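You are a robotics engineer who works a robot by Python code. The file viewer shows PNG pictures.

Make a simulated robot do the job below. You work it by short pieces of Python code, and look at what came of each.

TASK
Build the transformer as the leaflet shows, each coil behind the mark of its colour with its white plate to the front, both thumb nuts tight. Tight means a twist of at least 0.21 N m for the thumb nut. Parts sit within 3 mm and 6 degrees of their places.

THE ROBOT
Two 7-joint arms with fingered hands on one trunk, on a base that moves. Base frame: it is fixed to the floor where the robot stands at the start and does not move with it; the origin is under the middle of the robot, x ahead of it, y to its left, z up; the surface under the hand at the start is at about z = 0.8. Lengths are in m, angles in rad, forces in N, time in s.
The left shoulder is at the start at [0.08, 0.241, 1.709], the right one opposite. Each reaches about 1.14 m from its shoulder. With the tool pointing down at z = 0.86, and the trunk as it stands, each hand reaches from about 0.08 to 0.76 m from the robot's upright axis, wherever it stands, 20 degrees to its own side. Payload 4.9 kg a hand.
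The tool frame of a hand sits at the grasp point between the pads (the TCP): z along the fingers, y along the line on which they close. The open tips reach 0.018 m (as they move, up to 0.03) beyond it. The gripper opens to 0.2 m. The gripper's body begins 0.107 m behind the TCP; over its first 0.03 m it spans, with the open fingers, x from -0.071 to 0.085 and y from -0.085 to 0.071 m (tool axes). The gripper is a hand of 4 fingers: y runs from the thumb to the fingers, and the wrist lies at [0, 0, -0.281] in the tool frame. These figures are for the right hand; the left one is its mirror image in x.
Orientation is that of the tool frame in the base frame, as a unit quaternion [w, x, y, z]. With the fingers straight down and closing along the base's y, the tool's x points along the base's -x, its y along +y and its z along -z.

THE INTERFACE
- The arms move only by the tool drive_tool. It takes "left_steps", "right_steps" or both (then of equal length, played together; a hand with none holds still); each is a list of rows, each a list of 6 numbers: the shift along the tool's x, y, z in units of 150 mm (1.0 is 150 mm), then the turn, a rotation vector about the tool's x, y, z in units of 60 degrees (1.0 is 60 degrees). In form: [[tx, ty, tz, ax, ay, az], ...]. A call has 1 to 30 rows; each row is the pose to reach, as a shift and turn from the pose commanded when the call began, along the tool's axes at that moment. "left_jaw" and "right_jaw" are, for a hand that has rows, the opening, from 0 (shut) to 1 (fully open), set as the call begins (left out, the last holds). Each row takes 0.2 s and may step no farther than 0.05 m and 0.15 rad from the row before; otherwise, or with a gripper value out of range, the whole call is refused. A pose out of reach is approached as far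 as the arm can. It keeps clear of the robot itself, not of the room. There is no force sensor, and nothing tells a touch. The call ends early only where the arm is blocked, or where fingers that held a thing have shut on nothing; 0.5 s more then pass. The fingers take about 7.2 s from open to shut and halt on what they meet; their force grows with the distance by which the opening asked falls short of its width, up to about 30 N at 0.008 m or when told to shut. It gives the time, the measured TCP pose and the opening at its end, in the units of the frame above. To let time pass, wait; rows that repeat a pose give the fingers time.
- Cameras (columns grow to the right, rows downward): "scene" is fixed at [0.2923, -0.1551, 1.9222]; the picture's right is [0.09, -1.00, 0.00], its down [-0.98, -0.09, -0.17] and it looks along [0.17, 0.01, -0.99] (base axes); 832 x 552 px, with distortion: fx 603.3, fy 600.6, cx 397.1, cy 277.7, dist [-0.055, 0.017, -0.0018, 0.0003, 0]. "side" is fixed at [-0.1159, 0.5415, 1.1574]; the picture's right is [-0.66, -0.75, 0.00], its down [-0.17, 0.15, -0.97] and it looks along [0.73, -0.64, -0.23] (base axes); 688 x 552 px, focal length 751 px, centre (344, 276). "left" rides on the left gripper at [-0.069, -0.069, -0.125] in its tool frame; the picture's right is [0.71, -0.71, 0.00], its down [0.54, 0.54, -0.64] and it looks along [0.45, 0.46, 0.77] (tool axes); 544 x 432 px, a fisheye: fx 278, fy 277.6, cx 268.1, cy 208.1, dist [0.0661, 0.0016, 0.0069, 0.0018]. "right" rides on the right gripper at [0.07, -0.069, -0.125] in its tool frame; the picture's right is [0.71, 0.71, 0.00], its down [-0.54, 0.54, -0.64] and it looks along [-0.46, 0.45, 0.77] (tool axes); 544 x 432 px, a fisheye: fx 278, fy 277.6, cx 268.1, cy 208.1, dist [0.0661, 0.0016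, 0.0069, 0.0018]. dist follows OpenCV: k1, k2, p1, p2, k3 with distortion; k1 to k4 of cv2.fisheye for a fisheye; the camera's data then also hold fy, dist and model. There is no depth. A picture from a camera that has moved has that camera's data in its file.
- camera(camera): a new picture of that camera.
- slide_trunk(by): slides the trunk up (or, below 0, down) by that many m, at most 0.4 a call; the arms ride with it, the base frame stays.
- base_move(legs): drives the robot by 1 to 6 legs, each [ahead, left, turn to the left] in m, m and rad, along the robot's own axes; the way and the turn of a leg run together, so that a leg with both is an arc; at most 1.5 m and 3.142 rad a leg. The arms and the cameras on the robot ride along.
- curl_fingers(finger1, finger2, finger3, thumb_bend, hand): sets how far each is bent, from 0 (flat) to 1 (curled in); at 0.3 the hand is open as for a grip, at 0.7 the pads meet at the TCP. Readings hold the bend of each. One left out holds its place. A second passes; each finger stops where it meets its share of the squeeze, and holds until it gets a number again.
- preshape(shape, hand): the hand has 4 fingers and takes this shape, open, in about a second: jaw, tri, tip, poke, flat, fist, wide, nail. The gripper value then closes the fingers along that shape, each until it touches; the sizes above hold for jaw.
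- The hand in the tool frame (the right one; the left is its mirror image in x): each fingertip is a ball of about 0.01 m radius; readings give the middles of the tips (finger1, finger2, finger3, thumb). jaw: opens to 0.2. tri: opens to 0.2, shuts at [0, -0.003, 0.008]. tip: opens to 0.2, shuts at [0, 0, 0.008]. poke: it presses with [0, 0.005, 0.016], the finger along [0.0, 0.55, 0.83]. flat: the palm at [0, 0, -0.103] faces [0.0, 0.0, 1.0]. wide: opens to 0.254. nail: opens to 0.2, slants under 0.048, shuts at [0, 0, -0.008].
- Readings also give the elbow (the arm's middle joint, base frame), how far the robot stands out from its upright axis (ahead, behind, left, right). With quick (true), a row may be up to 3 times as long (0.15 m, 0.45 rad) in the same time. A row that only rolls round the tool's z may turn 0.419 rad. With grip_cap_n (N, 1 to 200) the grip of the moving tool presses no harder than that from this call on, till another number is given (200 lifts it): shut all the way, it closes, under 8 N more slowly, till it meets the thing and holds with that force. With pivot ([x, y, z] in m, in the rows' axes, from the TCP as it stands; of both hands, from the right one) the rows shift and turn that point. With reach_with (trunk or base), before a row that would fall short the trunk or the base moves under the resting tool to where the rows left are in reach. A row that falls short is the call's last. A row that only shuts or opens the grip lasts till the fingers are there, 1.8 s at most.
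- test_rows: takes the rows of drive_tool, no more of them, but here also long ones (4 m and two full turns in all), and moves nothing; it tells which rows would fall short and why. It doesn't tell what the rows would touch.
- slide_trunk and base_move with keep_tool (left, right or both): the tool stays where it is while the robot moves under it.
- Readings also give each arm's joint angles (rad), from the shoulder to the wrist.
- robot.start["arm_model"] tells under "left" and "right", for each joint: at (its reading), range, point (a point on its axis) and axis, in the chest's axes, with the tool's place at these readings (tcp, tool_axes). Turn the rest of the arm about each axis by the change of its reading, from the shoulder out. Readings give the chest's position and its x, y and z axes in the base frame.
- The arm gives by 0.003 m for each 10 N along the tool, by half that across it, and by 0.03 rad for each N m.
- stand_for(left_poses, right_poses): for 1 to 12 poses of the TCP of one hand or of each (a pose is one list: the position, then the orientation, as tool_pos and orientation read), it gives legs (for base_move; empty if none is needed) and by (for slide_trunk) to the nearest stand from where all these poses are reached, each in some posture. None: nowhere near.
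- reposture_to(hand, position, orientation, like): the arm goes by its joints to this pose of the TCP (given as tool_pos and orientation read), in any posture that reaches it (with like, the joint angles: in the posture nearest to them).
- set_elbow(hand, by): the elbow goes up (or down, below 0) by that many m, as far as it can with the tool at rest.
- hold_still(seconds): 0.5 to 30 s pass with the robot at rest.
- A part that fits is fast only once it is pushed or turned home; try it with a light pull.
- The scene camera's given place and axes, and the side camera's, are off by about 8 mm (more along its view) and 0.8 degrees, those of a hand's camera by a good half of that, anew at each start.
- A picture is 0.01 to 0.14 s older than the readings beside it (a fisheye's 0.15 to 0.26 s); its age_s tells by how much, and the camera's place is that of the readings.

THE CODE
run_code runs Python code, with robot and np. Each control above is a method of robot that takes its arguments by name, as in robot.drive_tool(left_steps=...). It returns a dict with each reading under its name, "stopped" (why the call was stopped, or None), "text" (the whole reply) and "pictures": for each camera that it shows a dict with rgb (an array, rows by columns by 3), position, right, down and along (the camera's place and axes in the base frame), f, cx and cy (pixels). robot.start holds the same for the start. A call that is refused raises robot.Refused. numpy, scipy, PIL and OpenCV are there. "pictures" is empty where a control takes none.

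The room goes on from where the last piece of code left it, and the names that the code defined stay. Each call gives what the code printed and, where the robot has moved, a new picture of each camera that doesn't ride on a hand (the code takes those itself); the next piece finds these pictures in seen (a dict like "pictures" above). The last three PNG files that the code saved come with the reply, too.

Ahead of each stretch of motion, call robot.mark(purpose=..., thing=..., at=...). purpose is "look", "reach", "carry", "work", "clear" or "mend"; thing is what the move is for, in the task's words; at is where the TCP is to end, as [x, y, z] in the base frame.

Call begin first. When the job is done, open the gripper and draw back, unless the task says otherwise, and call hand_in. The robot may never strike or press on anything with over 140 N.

Request:
begin()

```text
The code runs in /workdir/runs/start0.
clock: 0.0
left_tool_pos: [0.5063, 0.2985, 1.1193]
left_orientation: [0.001, 0.0, 1.0, 0.0]
left_width: 0.2
left_shape: jaw
left_bend: [0.3, 0.3, 0.3, 0.3]
left_fingertips: [[-0.1098, -0.0002, 0.0074], [-0.0005, 0.1103, 0.0082], [0.1095, 0.0005, 0.008], [-0.0008, -0.1093, 0.0078]]
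left_joint angles: [0.089, -0.016, 0.044, 2.033, 0.002, -2.011, 1.438]
left_elbow: [0.1145, 0.2452, 1.2594]
right_tool_pos: [0.6642, -0.1353, 1.1332]
right_orientation: [-0.001, 0.0, 1.0, -0.001]
right_width: 0.1999
right_shape: jaw
right_bend: [0.3, 0.3, 0.3, 0.3]
right_fingertips: [[0.1091, 0.0004, 0.0083], [0.001, 0.109, 0.0088], [-0.1091, 0.0005, 0.0079], [-0.0003, -0.1101, 0.0083]]
right_joint angles: [0.218, 0.384, -0.527, 1.604, 0.201, -1.93, -1.223]
right_elbow: [0.2788, -0.2613, 1.3069]
trunk travel left (down, up): [-0.727, 0.113]
robot x, y, heading: [-0.0008, 0.0004, -0.005]
stands out: [0.784, 0.3, 0.419, 0.334]
chest position: [0.0061, 0.0006, 1.7076]
chest axes: [[1.0, 0.0, -0.0035], [0.0, 1.0, -0.0003], [0.0035, 0.0003, 1.0]]
at 0 s; pictures: scene, side
```

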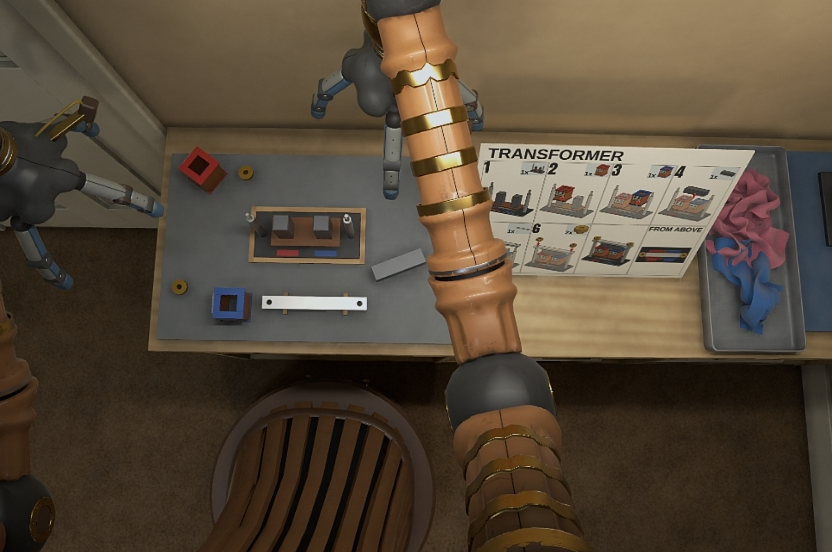

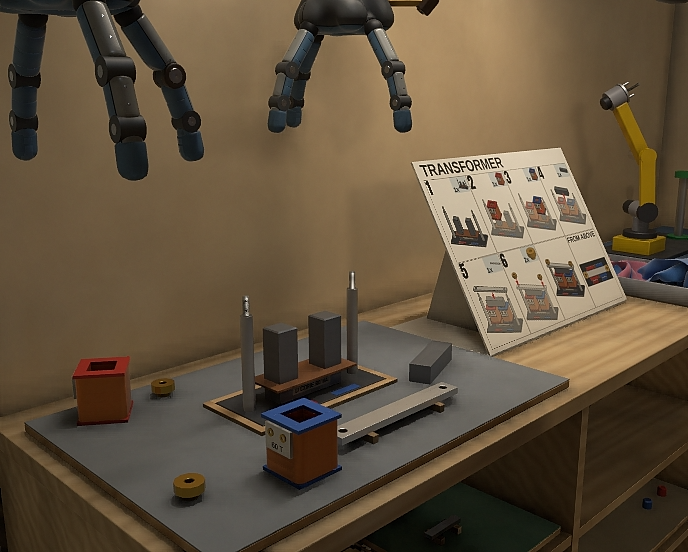

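```python
import cv2, json
from PIL import Image
print(robot.start.keys())
print(robot.start['arm_model'])
P={}
for c in ['scene','side','left','right']:
    r=robot.camera(camera=c)
    P[c]=r['pictures'][c]
    print(c,{k:v for k,v in P[c].items() if k!='rgb'})
def crop(p,box,s,name):
    im=Image.fromarray(p['rgb'] if isinstance(p,dict) else p).crop(box)
    im=im.resize((int(im.width*s),int(im.height*s)),Image.BICUBIC); im.save(name)
crop(P['scene'],(470,135,770,290),5,'a.png')
crop(P['left'],(0,0,544,432),2,'b.png')
crop(P['right'],(0,0,544,432),2,'c.png')
```

```text
dict_keys(['stopped', 'text', 'clock', 'left_tool_pos', 'left_orientation', 'left_width', 'left_shape', 'left_bend', 'left_fingertips', 'left_joint angles', 'left_elbow', 'right_tool_pos', 'right_orientation', 'right_width', 'right_shape', 'right_bend', 'right_fingertips', 'right_joint angles', 'right_elbow', 'trunk travel left (down, up)', 'robot x, y, heading', 'stands out', 'chest position', 'chest axes', 'pictures', 'arm_model'])
{'left': {'at': [0.08954, -0.01501, 0.04346, 2.03296, 0.00105, -2.01132, 1.43815], 'range': [[-1.8675, 1.8675], [-1.15192, 2.16421], [-2.56563, 2.56563], [0.03491, 2.56563], [-2.86234, 2.86234], [-2.00713, 2.00713], [-3.00197, 3.00197]], 'point': [[0.0737, 0.2404, 0.1108], [0.0741, 0.2405, 0.0005], [0.0726, 0.2403, -0.1337], [0.11, 0.2455, -0.4472], [0.2457, 0.2636, -0.4269], [0.4962, 0.297, -0.3046], [0.4969, 0.2971, -0.3746]], 'axis': [[-0.0035, -0.0003, 1.0], [0.0893, -0.996, 0.0], [0.0115, 0.0011, 0.9999], [0.1325, -0.9912, -0.0005], [-0.8923, -0.119, -0.4355], [0.132, -0.9912, 0.0004], [-0.01, -0.0009, 0.9999]], 'slides': [False, False, False, False, False, False, False], 'tcp': [0.499, 0.2973, -0.5853], 'tool_axes': [[-0.9999, 0.0002, -0.01], [0.0001, 1.0, 0.0009],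 [0.01, 0.0009, -0.9999]]}, 'right': {'at': [0.21869, 0.38345, -0.52691, 1.60431, 0.20141, -1.93086, -1.22278], 'range': [[-1.8675, 1.8675], [-1.15192, 2.16421], [-2.56563, 2.56563], [0.03491, 2.56563], [-2.86234, 2.86234], [-2.00713, 2.00713], [-3.00197, 3.00197]], 'point': [[0.0737, -0.2414, 0.1106], [0.0741, -0.2414, 0.0003], [0.1235, -0.2523, -0.1239], [0.2757, -0.2645, -0.4003], [0.4081, -0.2252, -0.391], [0.6545, -0.1356, -0.2906], [0.6549, -0.1356, -0.3606]], 'axis': [[0.0035, 0.0003, -1.0], [-0.217, -0.9762, -0.001], [0.3684, -0.0809, -0.9261], [0.267, -0.945, 0.1888], [0.8776, 0.3193, 0.3575], [0.3412, -0.94, 0.002], [0.0059, 0.0, -1.0]], 'slides': [False, False, False, False, False, False, False], 'tcp': [0.6561, -0.1356, -0.5713], 'tool_axes': [[-1.0, -0.0002, -0.0059], [-0.0002, 1.0, 0.0], [0.0059, 0.0, -1.0]]}}
scene {'position': array([ 0.2923, -0.1551,  1.9222]), 'right': array([ 0.0874, -0.9962,  0.    ]), 'down': array([-0.9817, -0.0862, -0.1698]), 'along': array([ 0.1691,  0.0148, -0.9855]), 'f': 603.3, 'cx': 397.1, 'cy': 277.7, 'fy': 600.6, 'dist': array([-0.055 ,  0.017 , -0.0018,  0.0003,  0.    ]), 'model': 'radial', 'age_s': 0.074}
side {'position': array([-0.1159,  0.5415,  1.1574]), 'right': array([-0.6613, -0.7501,  0.    ]), 'down': array([-0.1738,  0.1533, -0.9728]), 'along': array([ 0.7297, -0.6433, -0.2317]), 'f': 750.7, 'cx': 344.0, 'cy': 276.0, 'age_s': 0.042}
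left {'position': array([0.5755, 0.2294, 1.2463]), 'right': array([-0.707 , -0.7072, -0.0029]), 'down': array([-0.5437,  0.5408,  0.6419]), 'along': array([-0.4524,  0.4555, -0.7668]), 'f': 278.0, 'cx': 268.1, 'cy': 208.1, 'fy': 277.6, 'dist': array([0.0661, 0.0016, 0.0069, 0.0018]), 'model': 'fisheye', 'age_s': 0.191}
right {'position': array([ 0.5946, -0.2041,  1.258 ]), 'right': array([-7.071e-01,  7.071e-01, -7.000e-04]), 'down': array([0.5413, 0.5419, 0.6429]), 'along': array([ 0.4549,  0.4542, -0.7659]), 'f': 278.0, 'cx': 268.1, 'cy': 208.1, 'fy': 277.6, 'dist': array([0.0661, 0.0016, 0.0069, 0.0018]), 'model': 'fisheye', 'age_s': 0.246}
at 0 s; pictures: a.png, b.png, c.png
```

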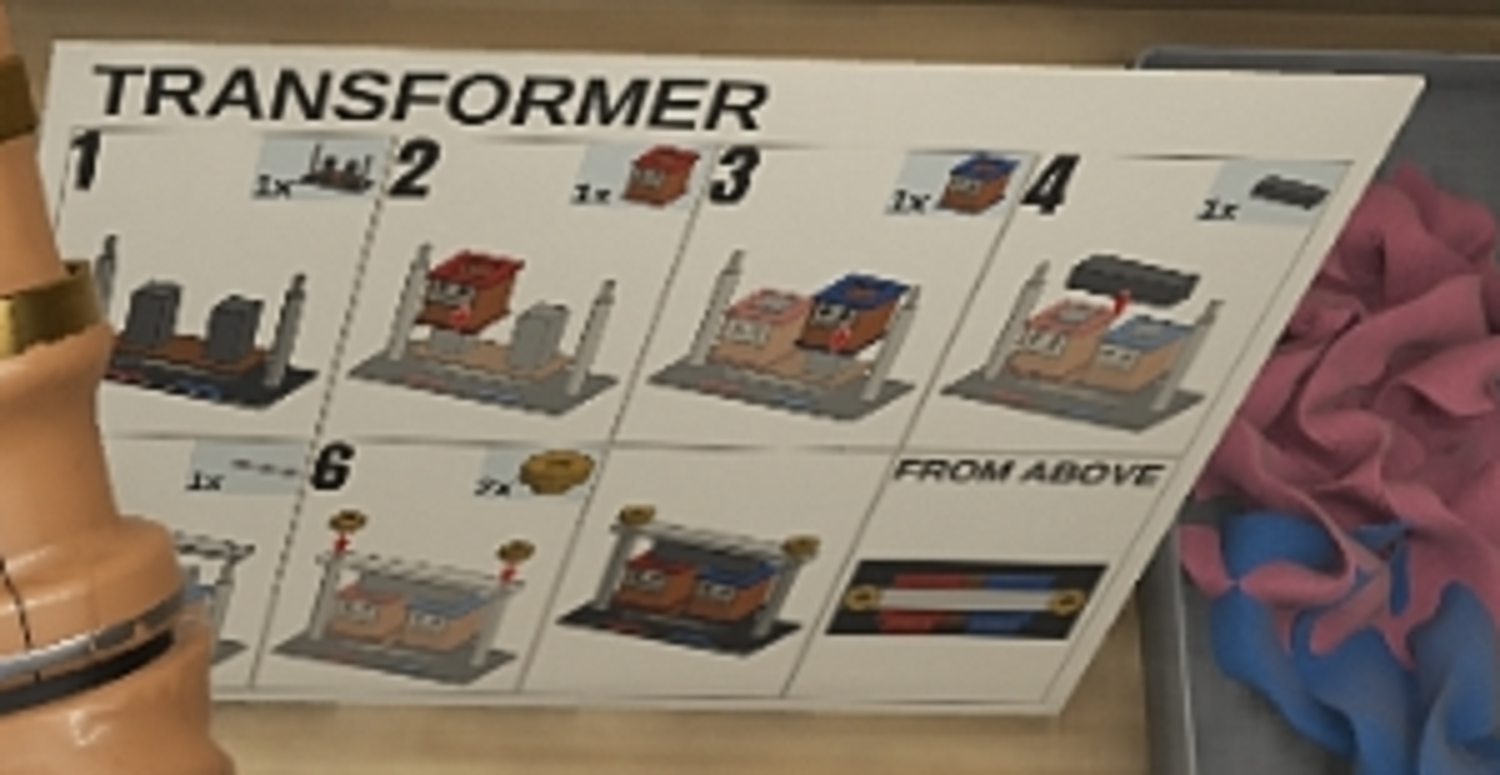

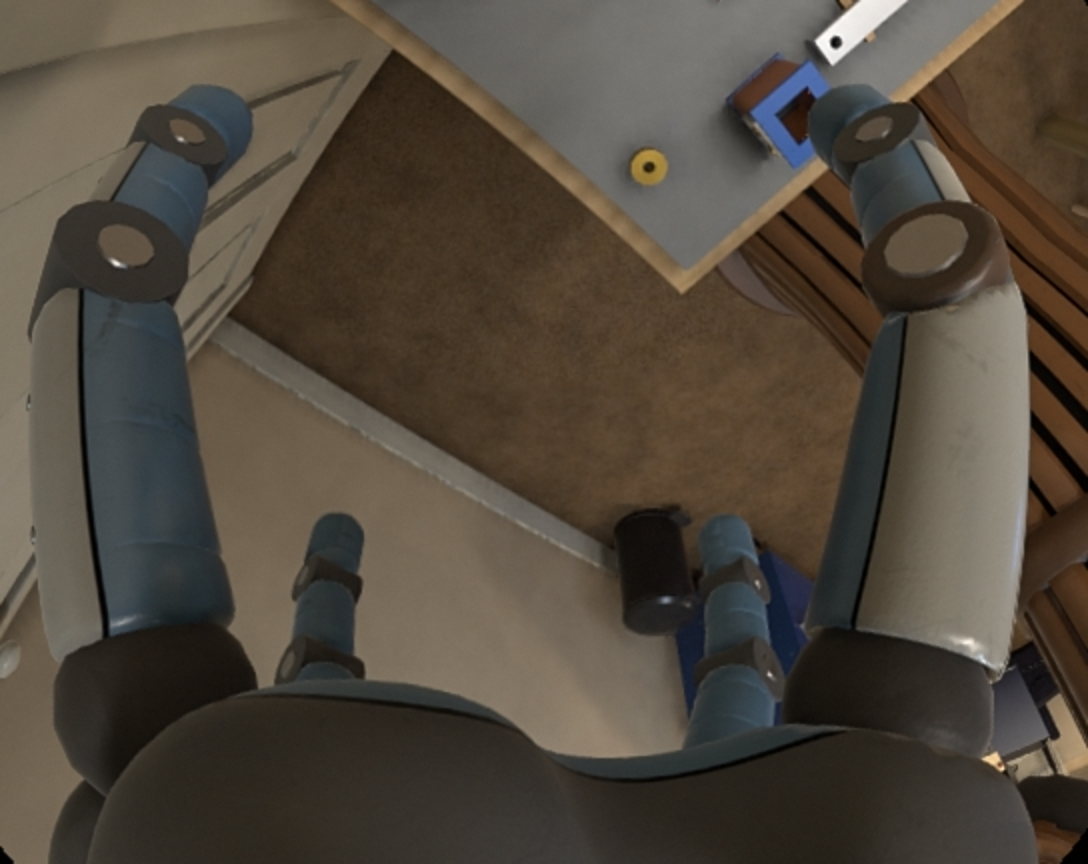

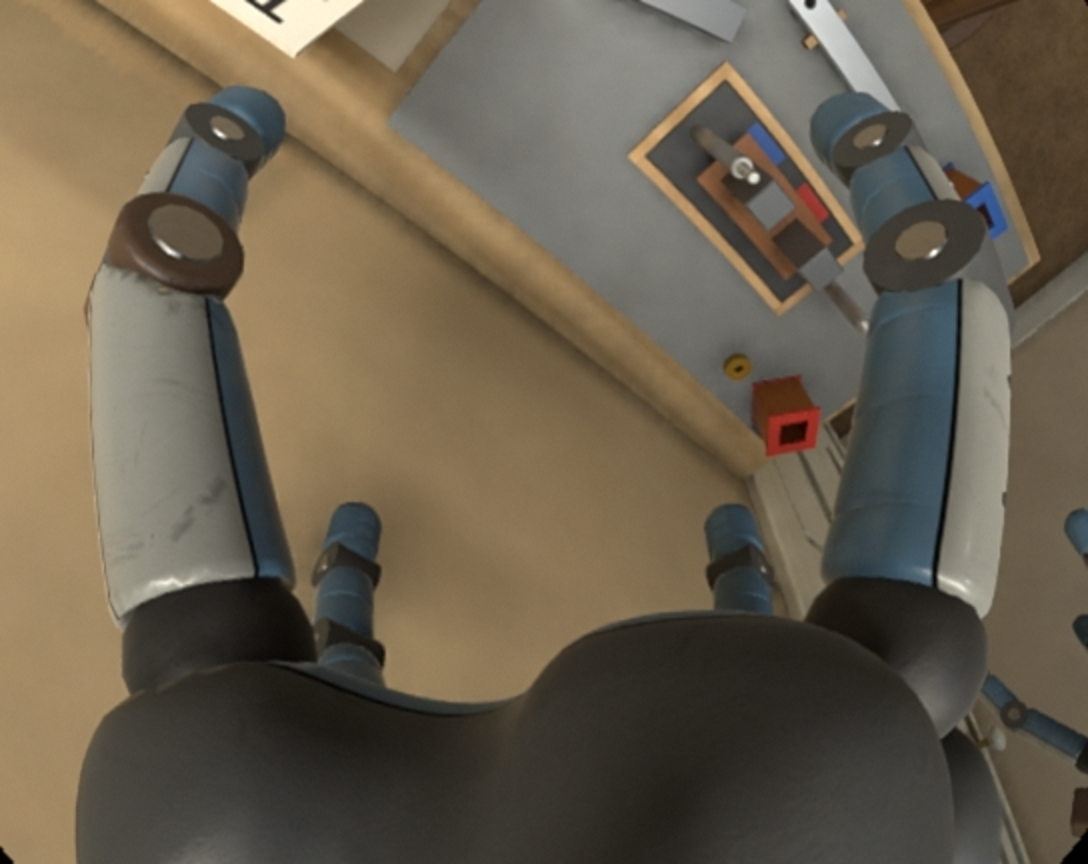

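```python
def avg(c,n=8):
    ps=[robot.camera(camera=c)['pictures'][c] for i in range(n)]
    p=dict(ps[-1]); p['rgb']=np.mean([q['rgb'].astype(float) for q in ps],0).round().astype(np.uint8)
    p['var']=np.std([q['rgb'].astype(float) for q in ps],0).mean()
    return p
for c in P:
    P[c]=avg(c,4); print(P[c]['var'])
print(robot.camera(camera='side')['text'])
crop(P['scene'],(150,130,450,350),5,'a.png')
crop(P['side'],(180,250,480,510),5,'b.png')
crop(P['side'],(400,130,640,370),5,'c.png')
```

```text
0.6028350735863184
0.6022044392404589
4.108741685061894
3.2396006234513033
taken
at 0 s; pictures: a.png, b.png, c.png
```

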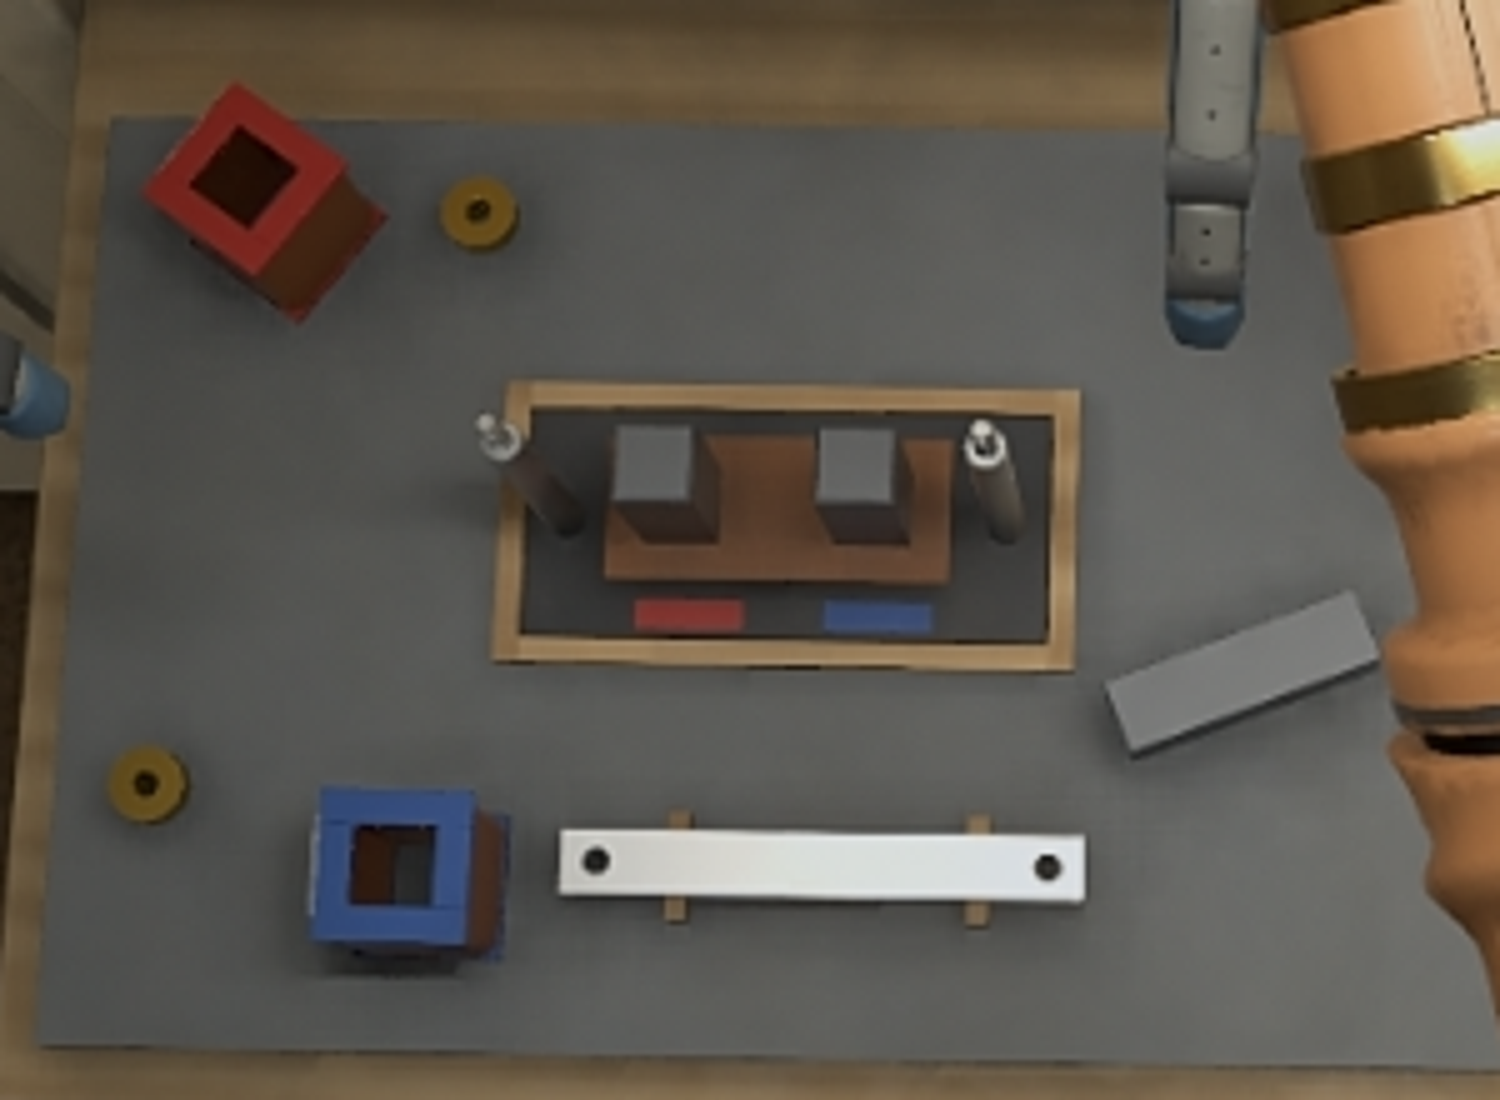

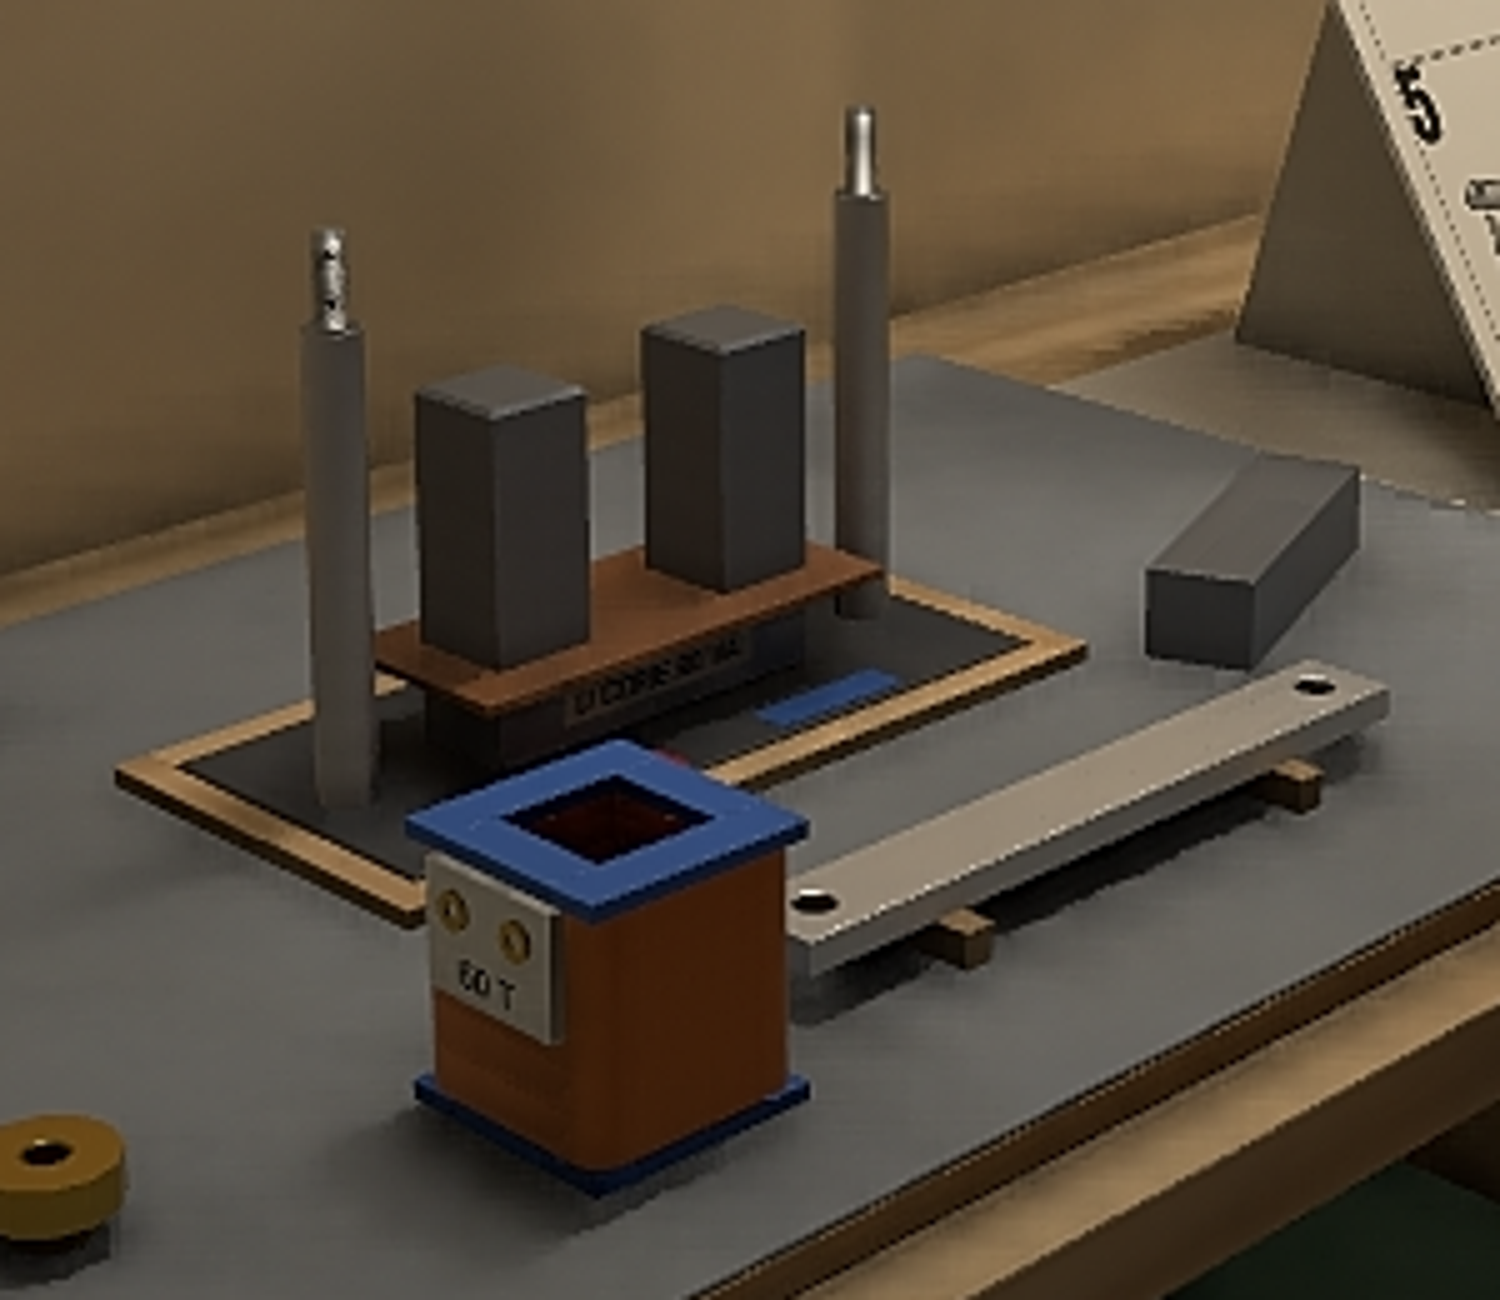

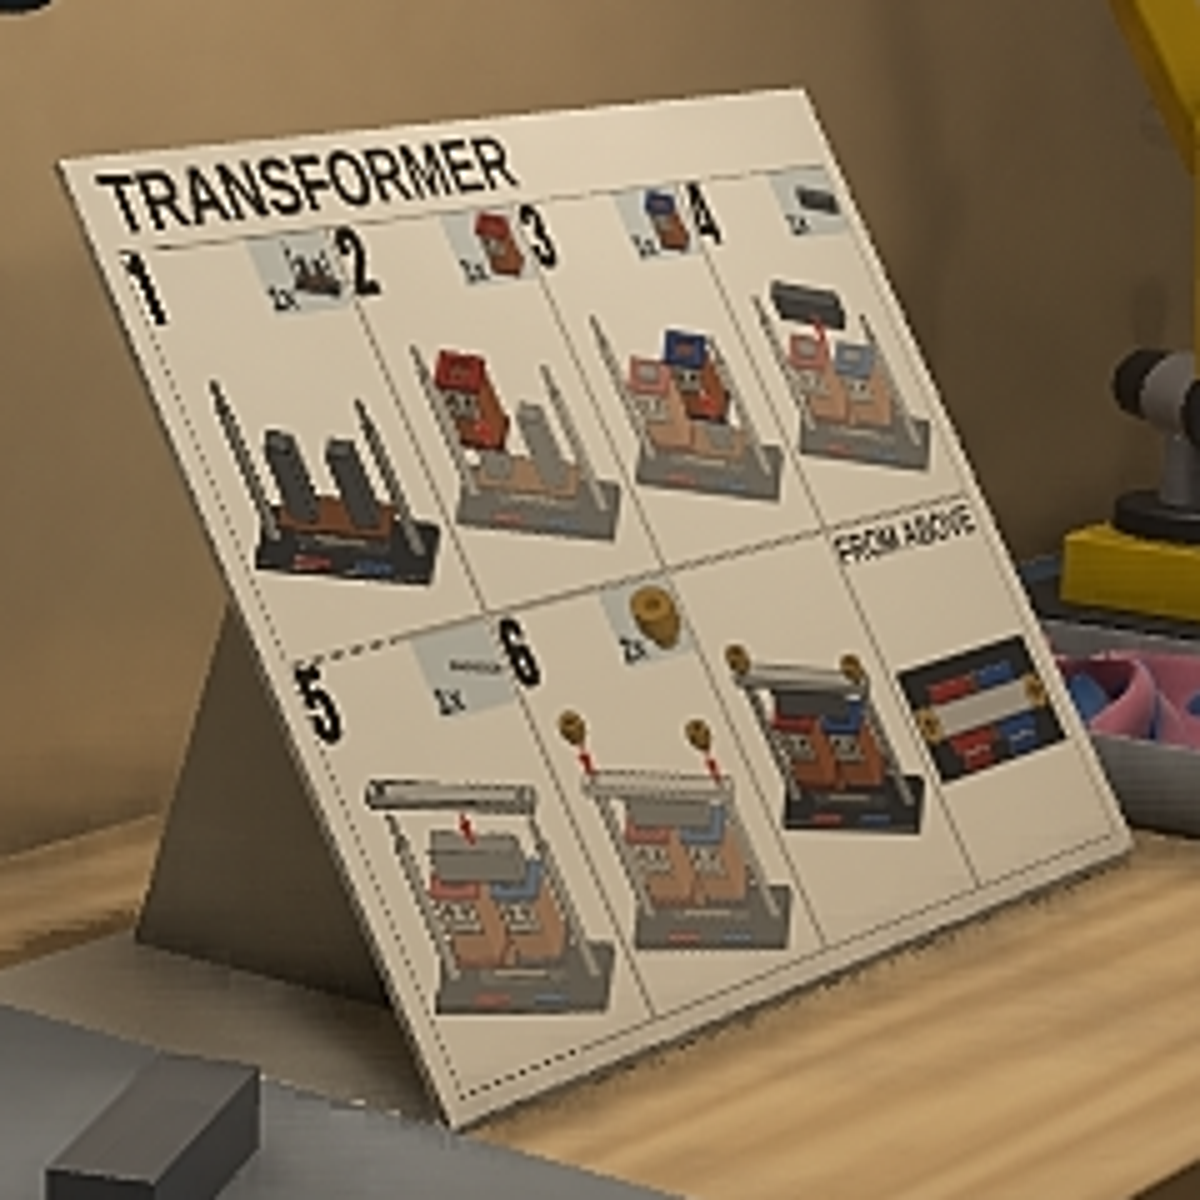

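```python
crop(P['side'],(10,340,250,520),6,'a.png')
crop(P['right'],(290,0,530,250),6,'b.png')
crop(P['left'],(290,0,490,160),7,'c.png')
```

```text
at 0 s; pictures: a.png, b.png, c.png
```

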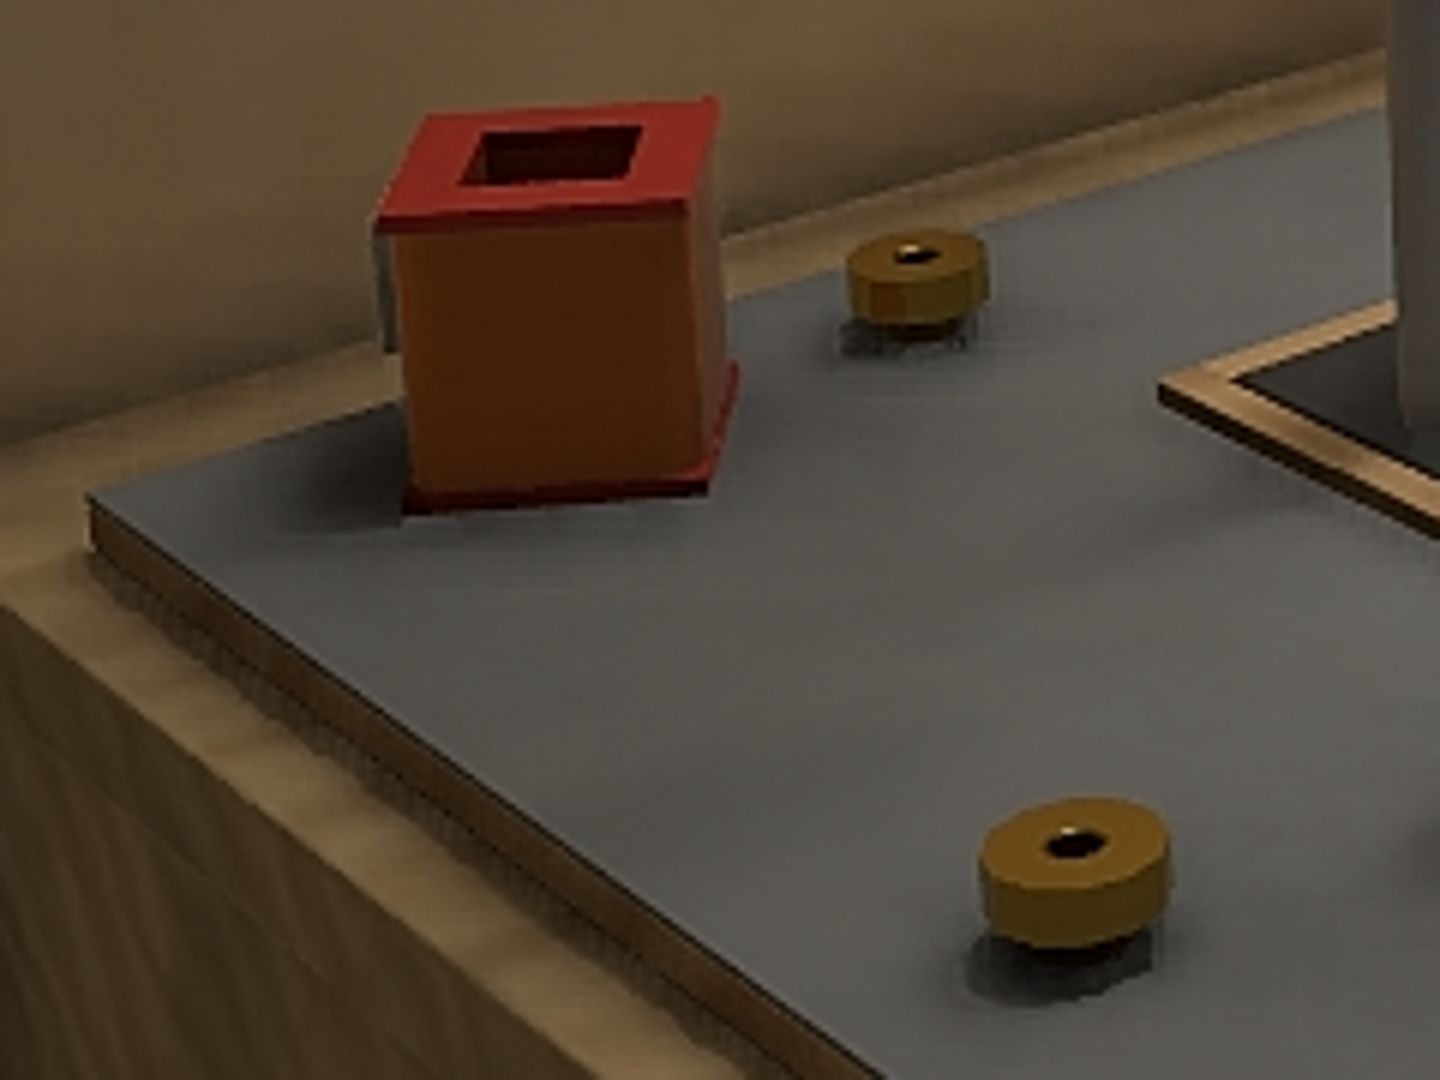

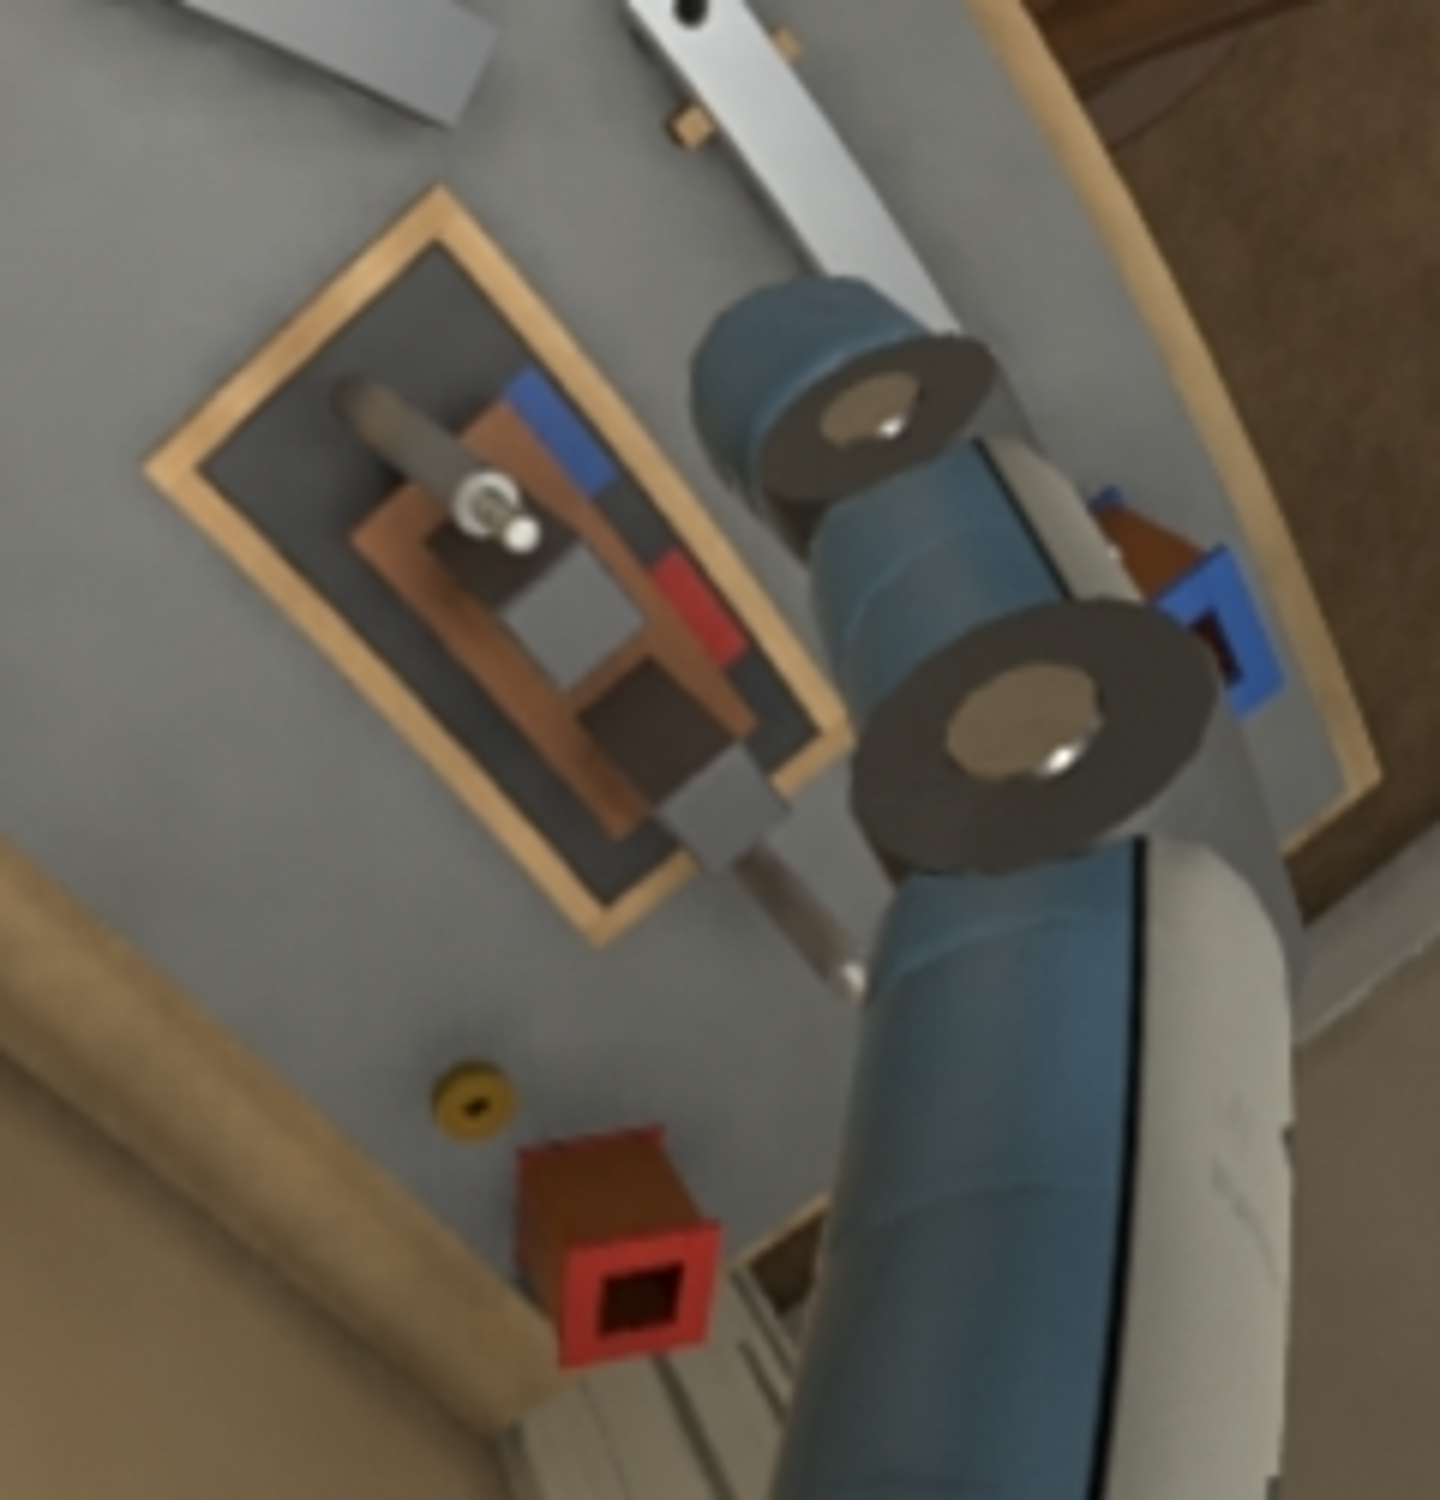

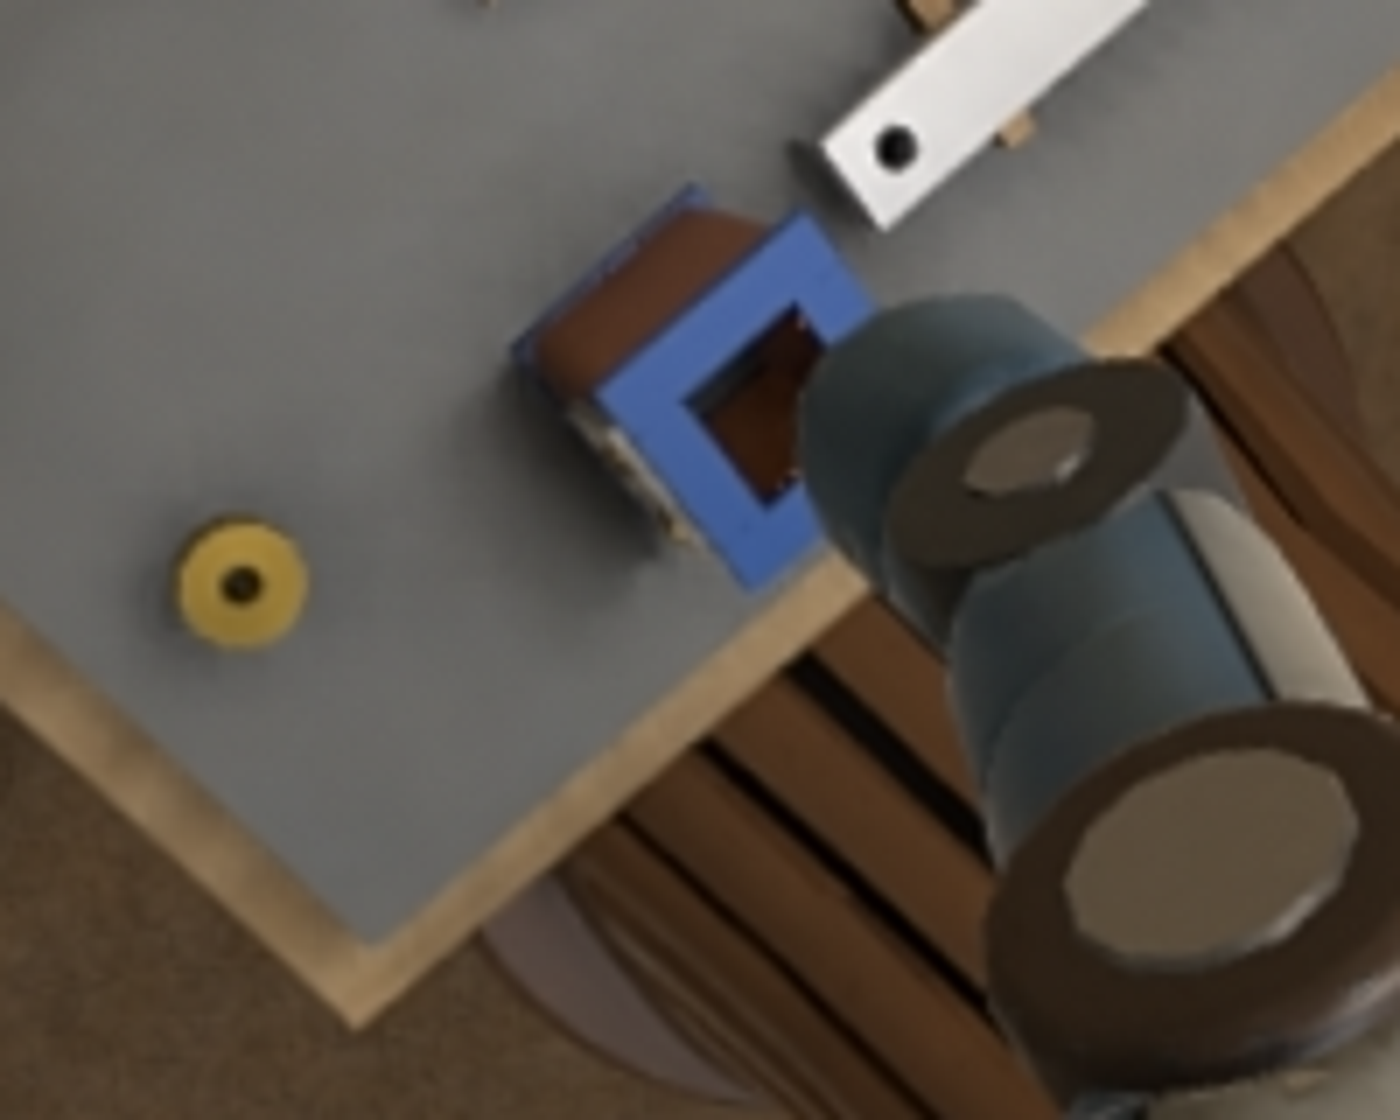

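```python
from scipy.spatial.transform import Rotation as Rot
from scipy.optimize import least_squares
np.set_printoptions(precision=4,suppress=True,linewidth=160)
def q2R(q): return Rot.from_quat([q[1],q[2],q[3],q[0]]).as_matrix()
def camR(p):
    M=np.array([p['right'],p['down'],p['along']]).T
    U,S,V=np.linalg.svd(M); return U@V
CAL={c:np.zeros(6) for c in ['scene','side','left','right']}
def campose(p,cal=None):
    d=(CAL if cal is None else cal)[p['cam']]
    if 'R0' not in p: p['R0']=camR(p)
    R=p['R0']
    return np.array(p['position'])+R@d[:3], R@Rot.from_rotvec(d[3:]).as_matrix()
def proj(p,X,cal=None):
    t,R=campose(p,cal)
    Y=(np.atleast_2d(X)-t)@R
    m=p.get('model')
    if m=='fisheye':
        r=np.hypot(Y[:,0],Y[:,1])+1e-12; th=np.arctan2(r,Y[:,2]); k=p['dist']
        td=th*(1+k[0]*th**2+k[1]*th**4+k[2]*th**6+k[3]*th**8)
        x=Y[:,0]/r*td; y=Y[:,1]/r*td
    else:
        x=Y[:,0]/Y[:,2]; y=Y[:,1]/Y[:,2]
        if m=='radial':
            k1,k2,p1,p2,k3=p['dist']; r2=x*x+y*y; g=1+k1*r2+k2*r2**2+k3*r2**3
            x,y=x*g+2*p1*x*y+p2*(r2+2*x*x), y*g+p1*(r2+2*y*y)+2*p2*x*y
    return np.c_[p['f']*x+p['cx'],p.get('fy',p['f'])*y+p['cy']]
def ray(p,uv):
    K=np.array([[p['f'],0,p['cx']],[0,p.get('fy',p['f']),p['cy']],[0,0,1.]])
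    a=np.array(uv,float).reshape(-1,1,2)
    if p.get('model')=='fisheye': n=cv2.fisheye.undistortPoints(a,K,np.array(p['dist'],float))
    else: n=cv2.undistortPoints(a,K,np.array(p.get('dist',np.zeros(5)),float))
    n=np.c_[n.reshape(-1,2),np.ones(len(a))]; t,R=campose(p); d=n@R.T
    return t,d/np.linalg.norm(d,axis=1,keepdims=True)
def onz(p,uv,z):
    t,d=ray(p,uv); return t+d*((z-t[2])/d[:,2:3])
for c in P: P[c]['cam']=c
PIC={c+'0':P[c] for c in P}
OBS=[]
def add(pic,org,s,d,sig=0.4):
    for k,(X,Y) in d.items(): OBS.append((pic,k,np.array([org[0]+X/s-0.5,org[1]+Y/s-0.5]),sig))
add('scene0',(150,130),5,dict(bdFL=(111,118),bdNL=(40,1045),frFL=(509,380),frFR=(1082,390),frNR=(1075,670),frNL=(493,660),fiFL=(531,408),fiFR=(1054,416),fiNR=(1047,643),fiNL=(519,634),pL=(486,423),pR=(981,430),
 lFL=(617,426),lFR=(693,427),lNR=(690,500),lNL=(613,499),rFL=(819,429),rFR=(894,430),rNR=(892,503),rNL=(816,502),shNL=(605,578),shNR=(948,583),shFR=(952,440),
 bFL=(321,787),bFR=(475,790),bNR=(467,944),bNL=(312,941),redF=(237,83),redR=(347,163),redN=(255,275),redL=(143,192),nA=(478,210),nB=(146,783),hL=(596,860),hR=(1048,867),barFL=(560,829),barNL=(559,894),barFR=(1085,836),barNR=(1084,902),yFL=(1105,684),yNL=(1132,752),yNR=(1380,657),yFR=(1352,591)))
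add('side0',(180,250),5,dict(frFL=(115,767),frNL=(412,912),frNR=(1087,643),fiFL=(180,766),fiNR=(1033,643),pL=(328,232),pR=(860,108),lFL=(416,392),lNL=(494,416),lNR=(586,392),lFR=(508,367),rFL=(642,329),rNL=(722,351),rNR=(805,329),rFR=(727,306),shNL=(490,707),shNR=(886,567),bFL=(406,820),bFR=(620,738),bNR=(809,818),bNL=(594,908),hL=(814,902),hR=(1314,686),barNL=(810,948),barNR=(1390,690),barFR=(1315,659),yFL=(1146,570),yNL=(1254,583),yNR=(1360,467),yFR=(1259,455),bdFR=(918,353)))
add('side0',(10,340),6,dict(redL=(376,217),redN=(688,198),redR=(718,97),redF=(427,115),nA=(917,255),nB=(1075,843),bdFL=(88,495)))
add('right0',(290,0),6,dict(frNR=(440,182),frFR=(141,467),frFL=(600,948),fiNR=(436,238),fiFR=(198,467),fiFL=(604,908),fiNL=(820,733),pR=(520,535),rNR=(580,545),rFR=(500,617),rFL=(567,692),rNL=(644,620),lNR=(733,744),lFR=(657,810),lFL=(716,873),lNL=(790,808),nA=(476,1106),redR=(567,1247),redN=(722,1221),redL=(707,1343),redF=(559,1368),bNR=(1226,545),bNL=(1284,686),hR=(690,8),yFL=(452,127),yNL=(500,35),shFR=(350,538)))
add('right0',(0,0),2,dict(bdFR=(390,122)),0.8)
add('left0',(290,0),7,dict(nB=(241,584),bFL=(596,397),bFR=(803,209),bNL=(752,594),hL=(896,148),barFL=(822,148),barNL=(886,231),bdNL=(370,945)))
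LEVEL=[['bdFL','bdNL','bdFR'],['frFL','frFR','frNR','frNL','fiFL','fiFR','fiNR','fiNL'],['pL','pR'],['lFL','lFR','lNR','lNL','rFL','rFR','rNR','rNL'],['shNL','shNR','shFR'],['bFL','bFR','bNR','bNL','redF','redR','redN','redL'],['nA','nB'],['hL','hR','barFL','barNL','barFR','barNR'],['yFL','yNL','yNR','yFR']]
KNOWN=[] # (pic, X, uv, sig)
PT={}
def tri(obs):
    A=np.zeros((3,3)); b=np.zeros(3)
    for p,uv in obs:
        t,d=ray(p,uv); d=d[0]; M=np.eye(3)-np.outer(d,d); A+=M; b+=M@t
    return np.linalg.solve(A,b)
def BA(show=True):
    names=sorted({o[1] for o in OBS if sum(q[1]==o[1] for q in OBS)>1})
    ix={n:i for i,n in enumerate(names)}
    for n in names:
        if n not in PT: PT[n]=tri([(PIC[o[0]],o[2]) for o in OBS if o[1]==n])
    cs=list(CAL)
    G={}
    for o in OBS:
        if o[1] in ix: G.setdefault(o[0],[]).append(o)
    G={k:([ix[o[1]] for o in v],np.array([o[2] for o in v]),np.array([o[3] for o in v])[:,None]) for k,v in G.items()}
    def f(x):
        cal={c:x[6*i:6*i+6] for i,c in enumerate(cs)}; X=x[24:].reshape(-1,3); r=[]
        for k,(ii,uv,sg) in G.items(): r.append(((proj(PIC[k],X[ii],cal)-uv)/sg).ravel())
        for k,Xk,uv,sg in KNOWN: r.append(((proj(PIC[k],Xk,cal)-uv)/sg).ravel())
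        for c in cs:
            s=1 if c in('scene','side') else 0.55
            r.append(cal[c]/(s*np.array([.005,.005,.009,.009,.009,.009])))
        for L in LEVEL:
            z=X[[ix[n] for n in L if n in ix],2]; r.append((z-z.mean())/0.0002)
        return np.concatenate(r)
    x0=np.r_[np.concatenate([CAL[c] for c in cs]),np.concatenate([PT[n] for n in names])]
    s=least_squares(f,x0,loss='soft_l1',f_scale=2,x_scale=0.001)
    C=np.linalg.inv(s.jac.T@s.jac); sd=np.sqrt(np.diag(C))
    for i,c in enumerate(cs): CAL[c]=s.x[6*i:6*i+6]; print(c,CAL[c],sd[6*i:6*i+6])
    for n in names: PT[n]=s.x[24+3*ix[n]:27+3*ix[n]]
    for k,(ii,uv,sg) in G.items():
        e=np.linalg.norm(proj(PIC[k],s.x[24:].reshape(-1,3)[ii])-uv,axis=1); print(k,'rms',np.sqrt((e**2).mean()).round(2),[(names[i],round(v,1)) for i,v in zip(ii,e) if v>1])
    if show:
        for n in names: print(n,PT[n],sd[24+3*ix[n]:27+3*ix[n]])
BA()
crop(P['side'],(0,60,230,200),6,'a.png')
crop(P['side'],(250,50,430,150),7,'b.png')
crop(P['scene'],(20,80,500,310),3.3,'c.png')
```

```text
scene [ 0.0002 -0.0007  0.0062  0.0011  0.0118  0.0106] [0.0033 0.0034 0.0054 0.0031 0.003  0.0032]
side [-0.0049  0.0001 -0.0023 -0.0052 -0.0026  0.0021] [0.0032 0.0033 0.0055 0.0014 0.0034 0.0013]
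left [ 0.0009 -0.0002  0.006  -0.0037  0.0023 -0.0039] [0.0023 0.0023 0.0031 0.0044 0.0042 0.0041]
right [-0.0009  0.0007 -0.0073  0.0003 -0.0011 -0.0024] [0.0024 0.0022 0.0032 0.0022 0.0032 0.0032]
scene0 rms 0.29 []
side0 rms 0.31 []
right0 rms 0.44 []
left0 rms 0.27 []
bFL [0.4349 0.1707 0.8628] [0.0024 0.0026 0.0036]
bFR [0.4385 0.1162 0.8628] [0.0024 0.0025 0.0036]
bNL [0.381  0.1676 0.8628] [0.0026 0.0025 0.0036]
bNR [0.3843 0.113  0.8628] [0.0026 0.0025 0.0036]
barFL [0.432  0.0935 0.8212] [0.0025 0.0025 0.0038]
barFR [ 0.4439 -0.0991  0.8212] [0.0025 0.0025 0.0038]
barNL [0.4086 0.0917 0.8211] [0.0025 0.0025 0.0038]
barNR [ 0.4202 -0.0995  0.8211] [0.0025 0.0025 0.0038]
bdFL [0.7004 0.3054 0.8038] [0.0029 0.0033 0.0039]
bdFR [ 0.7323 -0.2364  0.8038] [0.0032 0.0034 0.004 ]
bdNL [0.3391 0.2823 0.8038] [0.0029 0.003  0.004 ]
fiFL [0.5942 0.1247 0.8093] [0.0025 0.0026 0.0038]
fiFR [ 0.6063 -0.0721  0.8093] [0.0025 0.0026 0.0038]
fiNL [0.5064 0.1201 0.8093] [0.0025 0.0026 0.0038]
fiNR [ 0.5182 -0.0778  0.8093] [0.0024 0.0025 0.0038]
frFL [0.6039 0.1359 0.8093] [0.0025 0.0027 0.0038]
frFR [ 0.6175 -0.0822  0.8093] [0.0025 0.0026 0.0038]
frNL [0.4953 0.1287 0.8093] [0.0025 0.0026 0.0038]
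frNR [ 0.5089 -0.0884  0.8093] [0.0024 0.0025 0.0038]
hL [0.4221 0.0792 0.8213] [0.0025 0.0025 0.0038]
hR [ 0.4321 -0.0862  0.8212] [0.0025 0.0025 0.0038]
lFL [0.5661 0.0738 0.8959] [0.0024 0.0025 0.0035]
lFR [0.5684 0.0465 0.8959] [0.0023 0.0024 0.0035]
lNL [0.5399 0.0713 0.8959] [0.0023 0.0025 0.0035]
lNR [0.5423 0.0442 0.8959] [0.0023 0.0024 0.0035]
nA [0.6676 0.1524 0.8206] [0.0026 0.0028 0.0038]
nB [0.4376 0.2488 0.8207] [0.0025 0.0028 0.0038]
pL [0.5516 0.1064 0.943 ] [0.0023 0.0025 0.0033]
pR [ 0.5617 -0.0586  0.943 ] [0.0023 0.0024 0.0033]
rFL [0.5707 0.0035 0.8959] [0.0023 0.0024 0.0035]
rFR [ 0.5723 -0.0237  0.896 ] [0.0023 0.0024 0.0035]
rNL [0.5447 0.0008 0.8959] [0.0023 0.0024 0.0035]
rNR [ 0.5464 -0.0258  0.8959] [0.0023 0.0024 0.0035]
redF [0.6969 0.237  0.8628] [0.0027 0.003  0.0036]
redL [0.6509 0.2657 0.8628] [0.0026 0.003  0.0036]
redN [0.6221 0.2195 0.8628] [0.0025 0.0029 0.0036]
redR [0.6682 0.1912 0.8628] [0.0026 0.0028 0.0036]
shFR [ 0.5873 -0.0377  0.8344] [0.0024 0.0025 0.0037]
shNL [0.5252 0.0851 0.8344] [0.0024 0.0025 0.0037]
shNR [ 0.5328 -0.0412  0.8344] [0.0024 0.0025 0.0037]
yFL [ 0.5013 -0.1016  0.8276] [0.0024 0.0025 0.0038]
yFR [ 0.5432 -0.1892  0.8276] [0.0026 0.0028 0.0038]
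yNL [ 0.4767 -0.1132  0.8277] [0.0025 0.0025 0.0038]
yNR [ 0.5184 -0.2017  0.8276] [0.0026 0.0028 0.0038]
at 0 s; pictures: a.png, b.png, c.png
```

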